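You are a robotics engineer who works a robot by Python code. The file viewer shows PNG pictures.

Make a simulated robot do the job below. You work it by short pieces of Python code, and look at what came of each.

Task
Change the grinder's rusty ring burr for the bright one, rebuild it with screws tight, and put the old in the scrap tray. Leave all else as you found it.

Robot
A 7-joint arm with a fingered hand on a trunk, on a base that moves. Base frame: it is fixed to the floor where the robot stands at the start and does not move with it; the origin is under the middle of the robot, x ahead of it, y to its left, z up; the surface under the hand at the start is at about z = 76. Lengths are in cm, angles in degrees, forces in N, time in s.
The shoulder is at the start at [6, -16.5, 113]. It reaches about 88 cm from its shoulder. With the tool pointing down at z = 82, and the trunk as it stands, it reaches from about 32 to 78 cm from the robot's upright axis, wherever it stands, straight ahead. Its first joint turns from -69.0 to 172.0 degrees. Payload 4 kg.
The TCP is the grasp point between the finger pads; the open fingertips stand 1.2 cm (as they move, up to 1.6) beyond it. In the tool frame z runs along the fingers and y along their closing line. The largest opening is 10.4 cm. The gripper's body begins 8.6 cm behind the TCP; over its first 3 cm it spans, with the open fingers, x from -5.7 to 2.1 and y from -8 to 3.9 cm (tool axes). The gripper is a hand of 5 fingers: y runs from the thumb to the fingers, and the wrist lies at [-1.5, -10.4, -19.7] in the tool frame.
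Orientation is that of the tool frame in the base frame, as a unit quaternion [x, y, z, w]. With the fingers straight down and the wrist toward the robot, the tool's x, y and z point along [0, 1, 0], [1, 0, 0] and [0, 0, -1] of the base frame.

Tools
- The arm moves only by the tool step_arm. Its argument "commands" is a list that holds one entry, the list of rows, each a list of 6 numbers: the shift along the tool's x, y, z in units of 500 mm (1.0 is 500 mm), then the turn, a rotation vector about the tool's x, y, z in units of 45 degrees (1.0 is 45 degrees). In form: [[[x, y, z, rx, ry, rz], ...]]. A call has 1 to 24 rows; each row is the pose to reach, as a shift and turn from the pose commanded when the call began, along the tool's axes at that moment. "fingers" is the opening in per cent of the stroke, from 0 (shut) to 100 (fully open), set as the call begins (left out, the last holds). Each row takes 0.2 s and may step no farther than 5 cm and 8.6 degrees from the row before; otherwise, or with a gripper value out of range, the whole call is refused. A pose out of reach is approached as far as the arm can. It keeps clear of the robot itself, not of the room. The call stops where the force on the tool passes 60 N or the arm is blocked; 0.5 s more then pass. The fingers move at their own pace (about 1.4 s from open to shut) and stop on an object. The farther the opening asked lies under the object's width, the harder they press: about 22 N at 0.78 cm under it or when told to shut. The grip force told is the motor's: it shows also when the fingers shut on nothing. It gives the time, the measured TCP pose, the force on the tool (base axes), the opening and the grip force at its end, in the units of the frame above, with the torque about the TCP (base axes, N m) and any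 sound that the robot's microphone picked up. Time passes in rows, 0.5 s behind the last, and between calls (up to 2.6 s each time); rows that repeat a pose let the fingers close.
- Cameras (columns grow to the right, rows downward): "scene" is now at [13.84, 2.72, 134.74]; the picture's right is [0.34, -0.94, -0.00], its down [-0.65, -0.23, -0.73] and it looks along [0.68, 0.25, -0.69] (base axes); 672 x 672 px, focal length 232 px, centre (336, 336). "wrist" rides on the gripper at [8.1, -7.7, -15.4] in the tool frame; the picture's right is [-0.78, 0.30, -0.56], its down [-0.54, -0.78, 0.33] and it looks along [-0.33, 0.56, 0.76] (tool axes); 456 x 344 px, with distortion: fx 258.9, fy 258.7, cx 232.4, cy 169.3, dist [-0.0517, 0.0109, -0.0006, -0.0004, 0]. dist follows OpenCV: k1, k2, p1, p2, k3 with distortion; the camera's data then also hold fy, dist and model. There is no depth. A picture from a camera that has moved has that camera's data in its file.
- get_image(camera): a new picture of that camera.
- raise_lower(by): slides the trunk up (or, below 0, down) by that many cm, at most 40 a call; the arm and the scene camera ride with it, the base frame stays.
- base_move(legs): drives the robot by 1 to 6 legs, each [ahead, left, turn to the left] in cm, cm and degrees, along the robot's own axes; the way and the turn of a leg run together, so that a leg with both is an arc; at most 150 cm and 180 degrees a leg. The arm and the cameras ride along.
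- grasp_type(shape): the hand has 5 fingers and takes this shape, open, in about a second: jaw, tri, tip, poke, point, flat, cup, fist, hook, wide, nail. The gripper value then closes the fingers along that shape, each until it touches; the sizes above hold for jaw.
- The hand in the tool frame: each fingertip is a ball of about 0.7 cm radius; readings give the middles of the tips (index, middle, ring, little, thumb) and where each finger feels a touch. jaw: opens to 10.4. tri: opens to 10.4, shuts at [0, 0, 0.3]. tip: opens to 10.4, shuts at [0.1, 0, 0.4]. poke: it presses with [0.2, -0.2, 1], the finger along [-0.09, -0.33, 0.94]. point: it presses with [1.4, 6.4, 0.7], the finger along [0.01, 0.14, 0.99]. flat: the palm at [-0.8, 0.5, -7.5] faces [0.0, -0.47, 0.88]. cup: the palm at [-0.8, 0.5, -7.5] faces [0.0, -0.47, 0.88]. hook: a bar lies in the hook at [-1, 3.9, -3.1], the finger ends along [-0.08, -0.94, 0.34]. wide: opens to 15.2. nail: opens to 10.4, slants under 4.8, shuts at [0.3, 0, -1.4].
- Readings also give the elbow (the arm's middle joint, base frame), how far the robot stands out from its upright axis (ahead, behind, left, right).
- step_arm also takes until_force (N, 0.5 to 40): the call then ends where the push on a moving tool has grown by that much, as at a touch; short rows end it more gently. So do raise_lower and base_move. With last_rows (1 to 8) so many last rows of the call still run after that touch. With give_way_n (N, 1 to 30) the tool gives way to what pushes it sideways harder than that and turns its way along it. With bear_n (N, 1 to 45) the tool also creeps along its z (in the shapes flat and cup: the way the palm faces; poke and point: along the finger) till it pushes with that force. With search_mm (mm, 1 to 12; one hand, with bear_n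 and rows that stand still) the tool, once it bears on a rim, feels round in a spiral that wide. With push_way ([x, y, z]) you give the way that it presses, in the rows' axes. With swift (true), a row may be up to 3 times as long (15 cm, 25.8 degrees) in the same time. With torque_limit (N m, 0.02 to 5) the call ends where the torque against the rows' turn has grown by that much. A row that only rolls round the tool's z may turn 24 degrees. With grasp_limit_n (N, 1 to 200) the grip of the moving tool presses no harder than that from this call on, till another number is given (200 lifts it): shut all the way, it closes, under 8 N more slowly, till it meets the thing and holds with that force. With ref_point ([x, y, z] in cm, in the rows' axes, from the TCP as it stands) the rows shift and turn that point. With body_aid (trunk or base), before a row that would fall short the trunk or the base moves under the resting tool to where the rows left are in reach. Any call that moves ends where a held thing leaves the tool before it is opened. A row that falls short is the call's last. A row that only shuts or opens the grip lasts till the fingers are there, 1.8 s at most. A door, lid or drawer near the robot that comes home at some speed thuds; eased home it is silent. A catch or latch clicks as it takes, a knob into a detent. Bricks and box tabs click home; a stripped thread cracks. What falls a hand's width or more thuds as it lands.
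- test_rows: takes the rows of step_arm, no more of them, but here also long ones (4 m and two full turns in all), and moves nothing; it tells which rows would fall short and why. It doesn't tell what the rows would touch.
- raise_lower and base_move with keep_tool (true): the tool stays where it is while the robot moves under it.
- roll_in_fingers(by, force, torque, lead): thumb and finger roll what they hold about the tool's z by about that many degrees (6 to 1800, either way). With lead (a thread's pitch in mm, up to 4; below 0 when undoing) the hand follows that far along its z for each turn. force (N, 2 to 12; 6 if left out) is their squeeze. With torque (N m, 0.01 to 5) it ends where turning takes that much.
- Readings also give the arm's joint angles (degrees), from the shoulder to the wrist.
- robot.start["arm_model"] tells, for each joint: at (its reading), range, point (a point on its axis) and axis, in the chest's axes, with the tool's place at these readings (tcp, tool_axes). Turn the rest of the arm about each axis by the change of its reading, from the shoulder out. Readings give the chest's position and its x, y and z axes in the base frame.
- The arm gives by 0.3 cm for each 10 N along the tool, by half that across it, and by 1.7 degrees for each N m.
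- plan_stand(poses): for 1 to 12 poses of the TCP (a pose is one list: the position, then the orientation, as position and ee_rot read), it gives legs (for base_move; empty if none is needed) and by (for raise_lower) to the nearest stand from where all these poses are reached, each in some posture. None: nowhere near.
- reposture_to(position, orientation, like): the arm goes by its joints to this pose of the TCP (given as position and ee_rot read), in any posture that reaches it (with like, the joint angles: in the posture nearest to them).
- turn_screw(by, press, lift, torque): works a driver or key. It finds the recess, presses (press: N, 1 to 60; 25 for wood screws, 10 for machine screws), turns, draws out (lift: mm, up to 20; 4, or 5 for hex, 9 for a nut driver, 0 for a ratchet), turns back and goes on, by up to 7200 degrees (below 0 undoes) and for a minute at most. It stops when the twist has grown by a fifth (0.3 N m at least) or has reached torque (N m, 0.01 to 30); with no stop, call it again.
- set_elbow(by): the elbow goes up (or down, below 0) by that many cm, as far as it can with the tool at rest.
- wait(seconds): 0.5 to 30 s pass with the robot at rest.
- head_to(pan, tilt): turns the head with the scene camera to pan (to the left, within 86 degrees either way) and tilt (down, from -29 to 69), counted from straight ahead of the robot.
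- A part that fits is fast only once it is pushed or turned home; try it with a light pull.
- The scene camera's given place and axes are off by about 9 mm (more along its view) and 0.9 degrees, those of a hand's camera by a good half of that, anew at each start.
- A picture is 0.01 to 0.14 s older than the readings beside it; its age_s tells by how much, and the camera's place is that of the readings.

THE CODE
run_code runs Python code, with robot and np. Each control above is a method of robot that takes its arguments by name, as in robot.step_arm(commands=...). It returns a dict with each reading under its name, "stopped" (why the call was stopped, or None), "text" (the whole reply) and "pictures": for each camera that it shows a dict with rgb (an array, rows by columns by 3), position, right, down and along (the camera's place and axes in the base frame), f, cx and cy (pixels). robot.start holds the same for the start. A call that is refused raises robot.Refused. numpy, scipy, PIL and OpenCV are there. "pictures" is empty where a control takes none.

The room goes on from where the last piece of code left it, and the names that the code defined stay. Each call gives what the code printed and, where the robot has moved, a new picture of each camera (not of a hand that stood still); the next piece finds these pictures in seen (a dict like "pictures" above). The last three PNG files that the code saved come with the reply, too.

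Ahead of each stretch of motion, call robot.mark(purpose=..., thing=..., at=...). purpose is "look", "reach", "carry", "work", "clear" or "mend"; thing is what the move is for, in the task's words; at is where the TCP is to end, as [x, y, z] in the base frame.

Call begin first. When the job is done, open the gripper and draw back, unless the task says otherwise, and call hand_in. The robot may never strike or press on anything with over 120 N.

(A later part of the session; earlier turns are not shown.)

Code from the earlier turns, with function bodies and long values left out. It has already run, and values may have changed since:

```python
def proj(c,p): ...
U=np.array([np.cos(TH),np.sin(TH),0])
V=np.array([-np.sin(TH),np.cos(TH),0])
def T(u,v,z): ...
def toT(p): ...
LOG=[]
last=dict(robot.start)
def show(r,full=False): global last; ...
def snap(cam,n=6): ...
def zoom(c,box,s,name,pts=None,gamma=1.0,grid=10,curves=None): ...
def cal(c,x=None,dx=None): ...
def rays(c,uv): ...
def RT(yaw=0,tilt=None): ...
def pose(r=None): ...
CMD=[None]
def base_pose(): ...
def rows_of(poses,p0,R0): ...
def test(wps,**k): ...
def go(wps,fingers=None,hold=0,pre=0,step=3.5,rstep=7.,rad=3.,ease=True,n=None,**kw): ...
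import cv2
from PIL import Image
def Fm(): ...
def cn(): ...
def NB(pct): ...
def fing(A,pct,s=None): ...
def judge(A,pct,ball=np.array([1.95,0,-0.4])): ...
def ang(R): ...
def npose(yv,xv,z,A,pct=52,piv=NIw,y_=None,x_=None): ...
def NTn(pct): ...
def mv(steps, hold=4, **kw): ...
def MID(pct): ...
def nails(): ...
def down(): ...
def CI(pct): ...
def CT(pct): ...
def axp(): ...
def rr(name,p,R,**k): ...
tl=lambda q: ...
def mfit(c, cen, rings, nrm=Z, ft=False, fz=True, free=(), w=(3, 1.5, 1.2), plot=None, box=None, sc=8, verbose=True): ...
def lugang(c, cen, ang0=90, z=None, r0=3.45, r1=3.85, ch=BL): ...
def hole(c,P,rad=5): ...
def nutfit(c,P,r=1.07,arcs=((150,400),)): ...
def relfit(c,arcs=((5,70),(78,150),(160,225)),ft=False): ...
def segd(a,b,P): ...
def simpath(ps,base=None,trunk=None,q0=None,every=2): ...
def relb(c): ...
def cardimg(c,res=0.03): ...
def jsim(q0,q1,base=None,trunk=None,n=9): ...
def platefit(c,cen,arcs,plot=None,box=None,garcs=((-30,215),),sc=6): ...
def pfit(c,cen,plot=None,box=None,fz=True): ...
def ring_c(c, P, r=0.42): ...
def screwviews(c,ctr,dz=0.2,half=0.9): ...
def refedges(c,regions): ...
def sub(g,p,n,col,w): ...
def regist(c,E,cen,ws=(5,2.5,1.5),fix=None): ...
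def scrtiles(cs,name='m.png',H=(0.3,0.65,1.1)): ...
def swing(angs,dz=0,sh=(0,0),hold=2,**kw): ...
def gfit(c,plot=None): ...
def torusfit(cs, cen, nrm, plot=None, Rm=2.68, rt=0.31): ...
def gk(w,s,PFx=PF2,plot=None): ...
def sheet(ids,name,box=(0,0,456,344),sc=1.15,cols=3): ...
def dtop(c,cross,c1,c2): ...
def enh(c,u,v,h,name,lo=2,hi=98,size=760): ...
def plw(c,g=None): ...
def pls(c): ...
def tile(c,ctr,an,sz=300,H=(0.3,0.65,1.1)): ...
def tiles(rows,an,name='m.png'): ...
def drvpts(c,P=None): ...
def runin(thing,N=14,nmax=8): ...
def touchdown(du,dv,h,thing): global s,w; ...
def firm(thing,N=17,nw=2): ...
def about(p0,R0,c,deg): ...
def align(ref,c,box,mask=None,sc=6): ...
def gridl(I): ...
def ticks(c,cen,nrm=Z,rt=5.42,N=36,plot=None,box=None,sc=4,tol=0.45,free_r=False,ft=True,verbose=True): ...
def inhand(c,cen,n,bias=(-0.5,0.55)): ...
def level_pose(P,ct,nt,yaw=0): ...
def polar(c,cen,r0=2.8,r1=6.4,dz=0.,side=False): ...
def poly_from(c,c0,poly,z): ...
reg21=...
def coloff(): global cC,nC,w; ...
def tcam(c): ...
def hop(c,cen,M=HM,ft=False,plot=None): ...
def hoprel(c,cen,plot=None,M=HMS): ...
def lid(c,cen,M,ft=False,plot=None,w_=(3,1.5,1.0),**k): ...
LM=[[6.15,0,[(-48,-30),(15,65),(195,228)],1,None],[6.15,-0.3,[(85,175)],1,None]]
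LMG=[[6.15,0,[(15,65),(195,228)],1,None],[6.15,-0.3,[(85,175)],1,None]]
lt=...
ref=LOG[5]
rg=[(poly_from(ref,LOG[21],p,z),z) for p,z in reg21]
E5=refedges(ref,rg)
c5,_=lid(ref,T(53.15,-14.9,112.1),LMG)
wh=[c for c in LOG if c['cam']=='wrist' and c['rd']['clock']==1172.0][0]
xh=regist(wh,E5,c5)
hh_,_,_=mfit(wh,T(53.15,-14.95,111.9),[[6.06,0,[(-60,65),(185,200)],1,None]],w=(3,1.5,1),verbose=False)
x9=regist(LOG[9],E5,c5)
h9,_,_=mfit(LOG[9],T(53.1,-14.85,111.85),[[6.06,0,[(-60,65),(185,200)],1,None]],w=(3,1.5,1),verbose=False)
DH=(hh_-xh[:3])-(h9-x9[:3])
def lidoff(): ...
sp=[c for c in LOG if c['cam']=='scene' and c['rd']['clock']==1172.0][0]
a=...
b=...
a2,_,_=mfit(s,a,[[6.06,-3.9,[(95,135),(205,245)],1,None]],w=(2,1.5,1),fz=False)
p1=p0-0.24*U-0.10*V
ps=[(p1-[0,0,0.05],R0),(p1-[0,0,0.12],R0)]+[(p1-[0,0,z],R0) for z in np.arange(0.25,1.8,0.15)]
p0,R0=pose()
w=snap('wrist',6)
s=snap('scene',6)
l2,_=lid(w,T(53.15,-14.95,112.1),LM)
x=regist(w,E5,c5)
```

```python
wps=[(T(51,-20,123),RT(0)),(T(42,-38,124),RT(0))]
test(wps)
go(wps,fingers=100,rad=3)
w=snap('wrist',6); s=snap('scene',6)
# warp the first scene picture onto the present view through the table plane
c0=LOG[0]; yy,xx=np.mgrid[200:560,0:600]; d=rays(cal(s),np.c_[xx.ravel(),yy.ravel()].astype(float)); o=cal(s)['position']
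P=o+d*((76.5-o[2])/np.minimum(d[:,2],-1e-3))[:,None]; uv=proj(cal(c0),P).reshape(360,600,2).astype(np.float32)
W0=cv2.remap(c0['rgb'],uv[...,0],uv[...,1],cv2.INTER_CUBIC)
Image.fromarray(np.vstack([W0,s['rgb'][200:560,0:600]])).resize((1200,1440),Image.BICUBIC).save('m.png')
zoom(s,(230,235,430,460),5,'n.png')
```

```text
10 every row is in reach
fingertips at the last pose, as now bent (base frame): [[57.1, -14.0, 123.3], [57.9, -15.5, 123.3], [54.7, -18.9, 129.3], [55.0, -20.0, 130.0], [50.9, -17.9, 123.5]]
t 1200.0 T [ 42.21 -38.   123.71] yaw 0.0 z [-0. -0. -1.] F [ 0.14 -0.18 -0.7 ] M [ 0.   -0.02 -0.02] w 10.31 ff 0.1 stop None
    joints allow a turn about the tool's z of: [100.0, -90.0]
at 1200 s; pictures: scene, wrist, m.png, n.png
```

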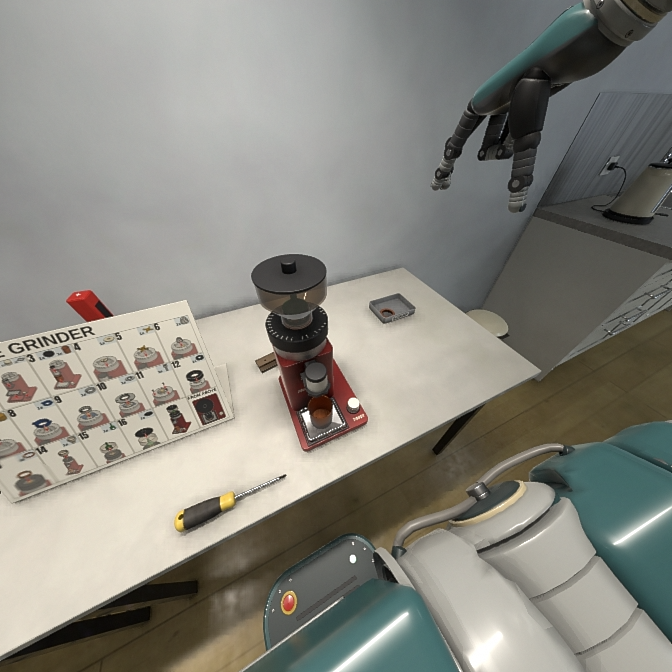

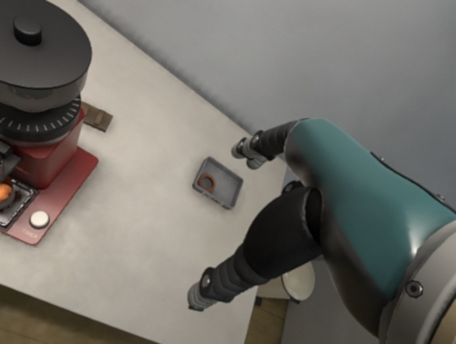

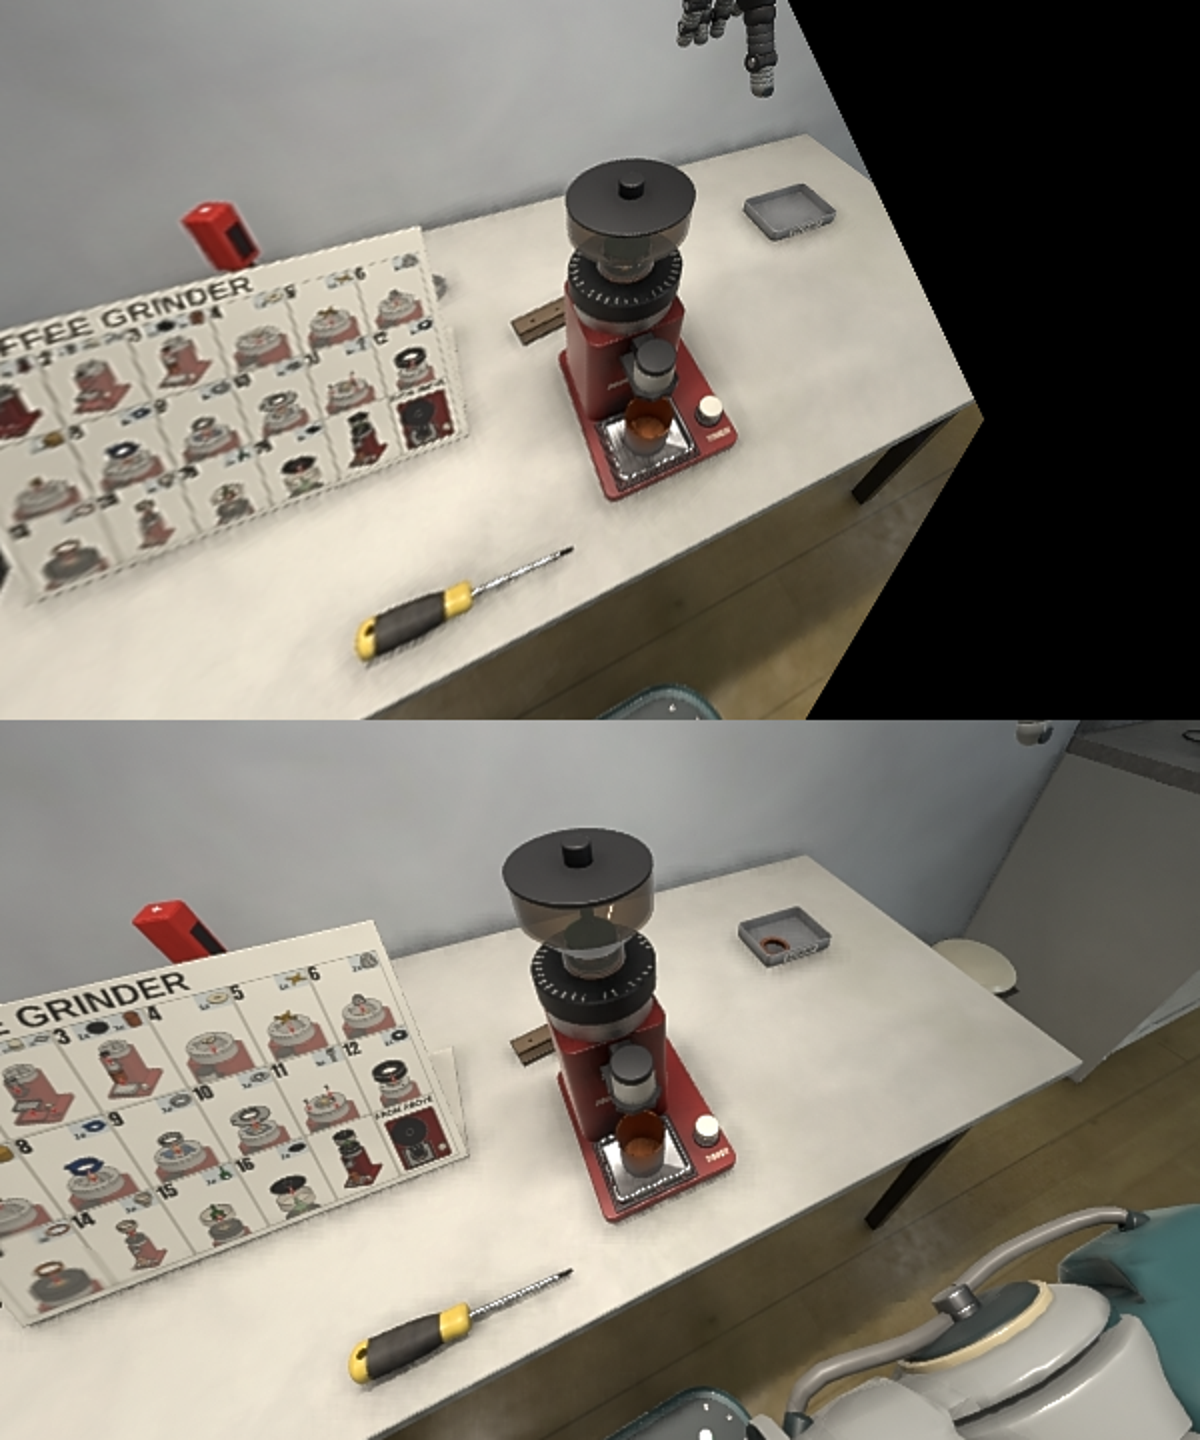

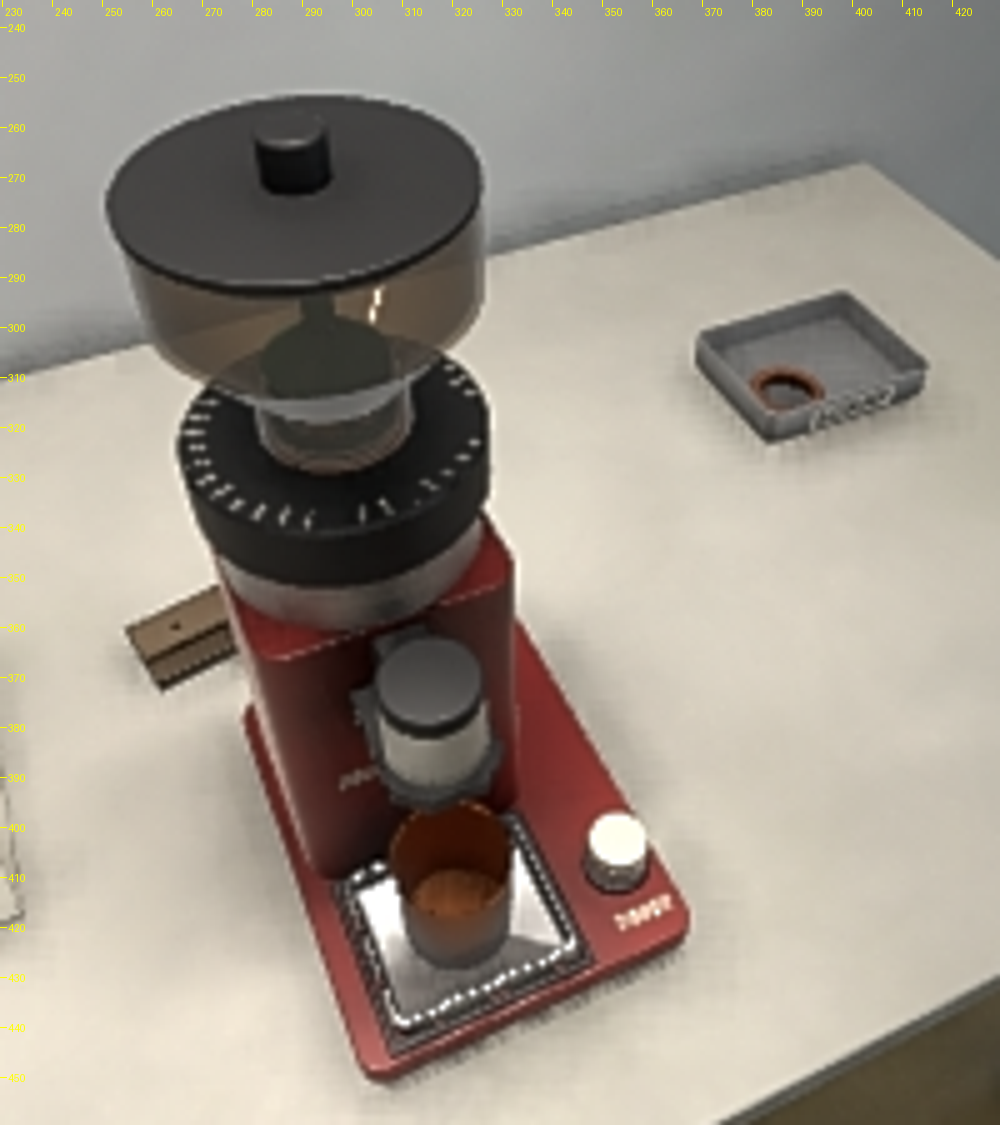

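Request:
hand_in()

```text
Handed in.
```

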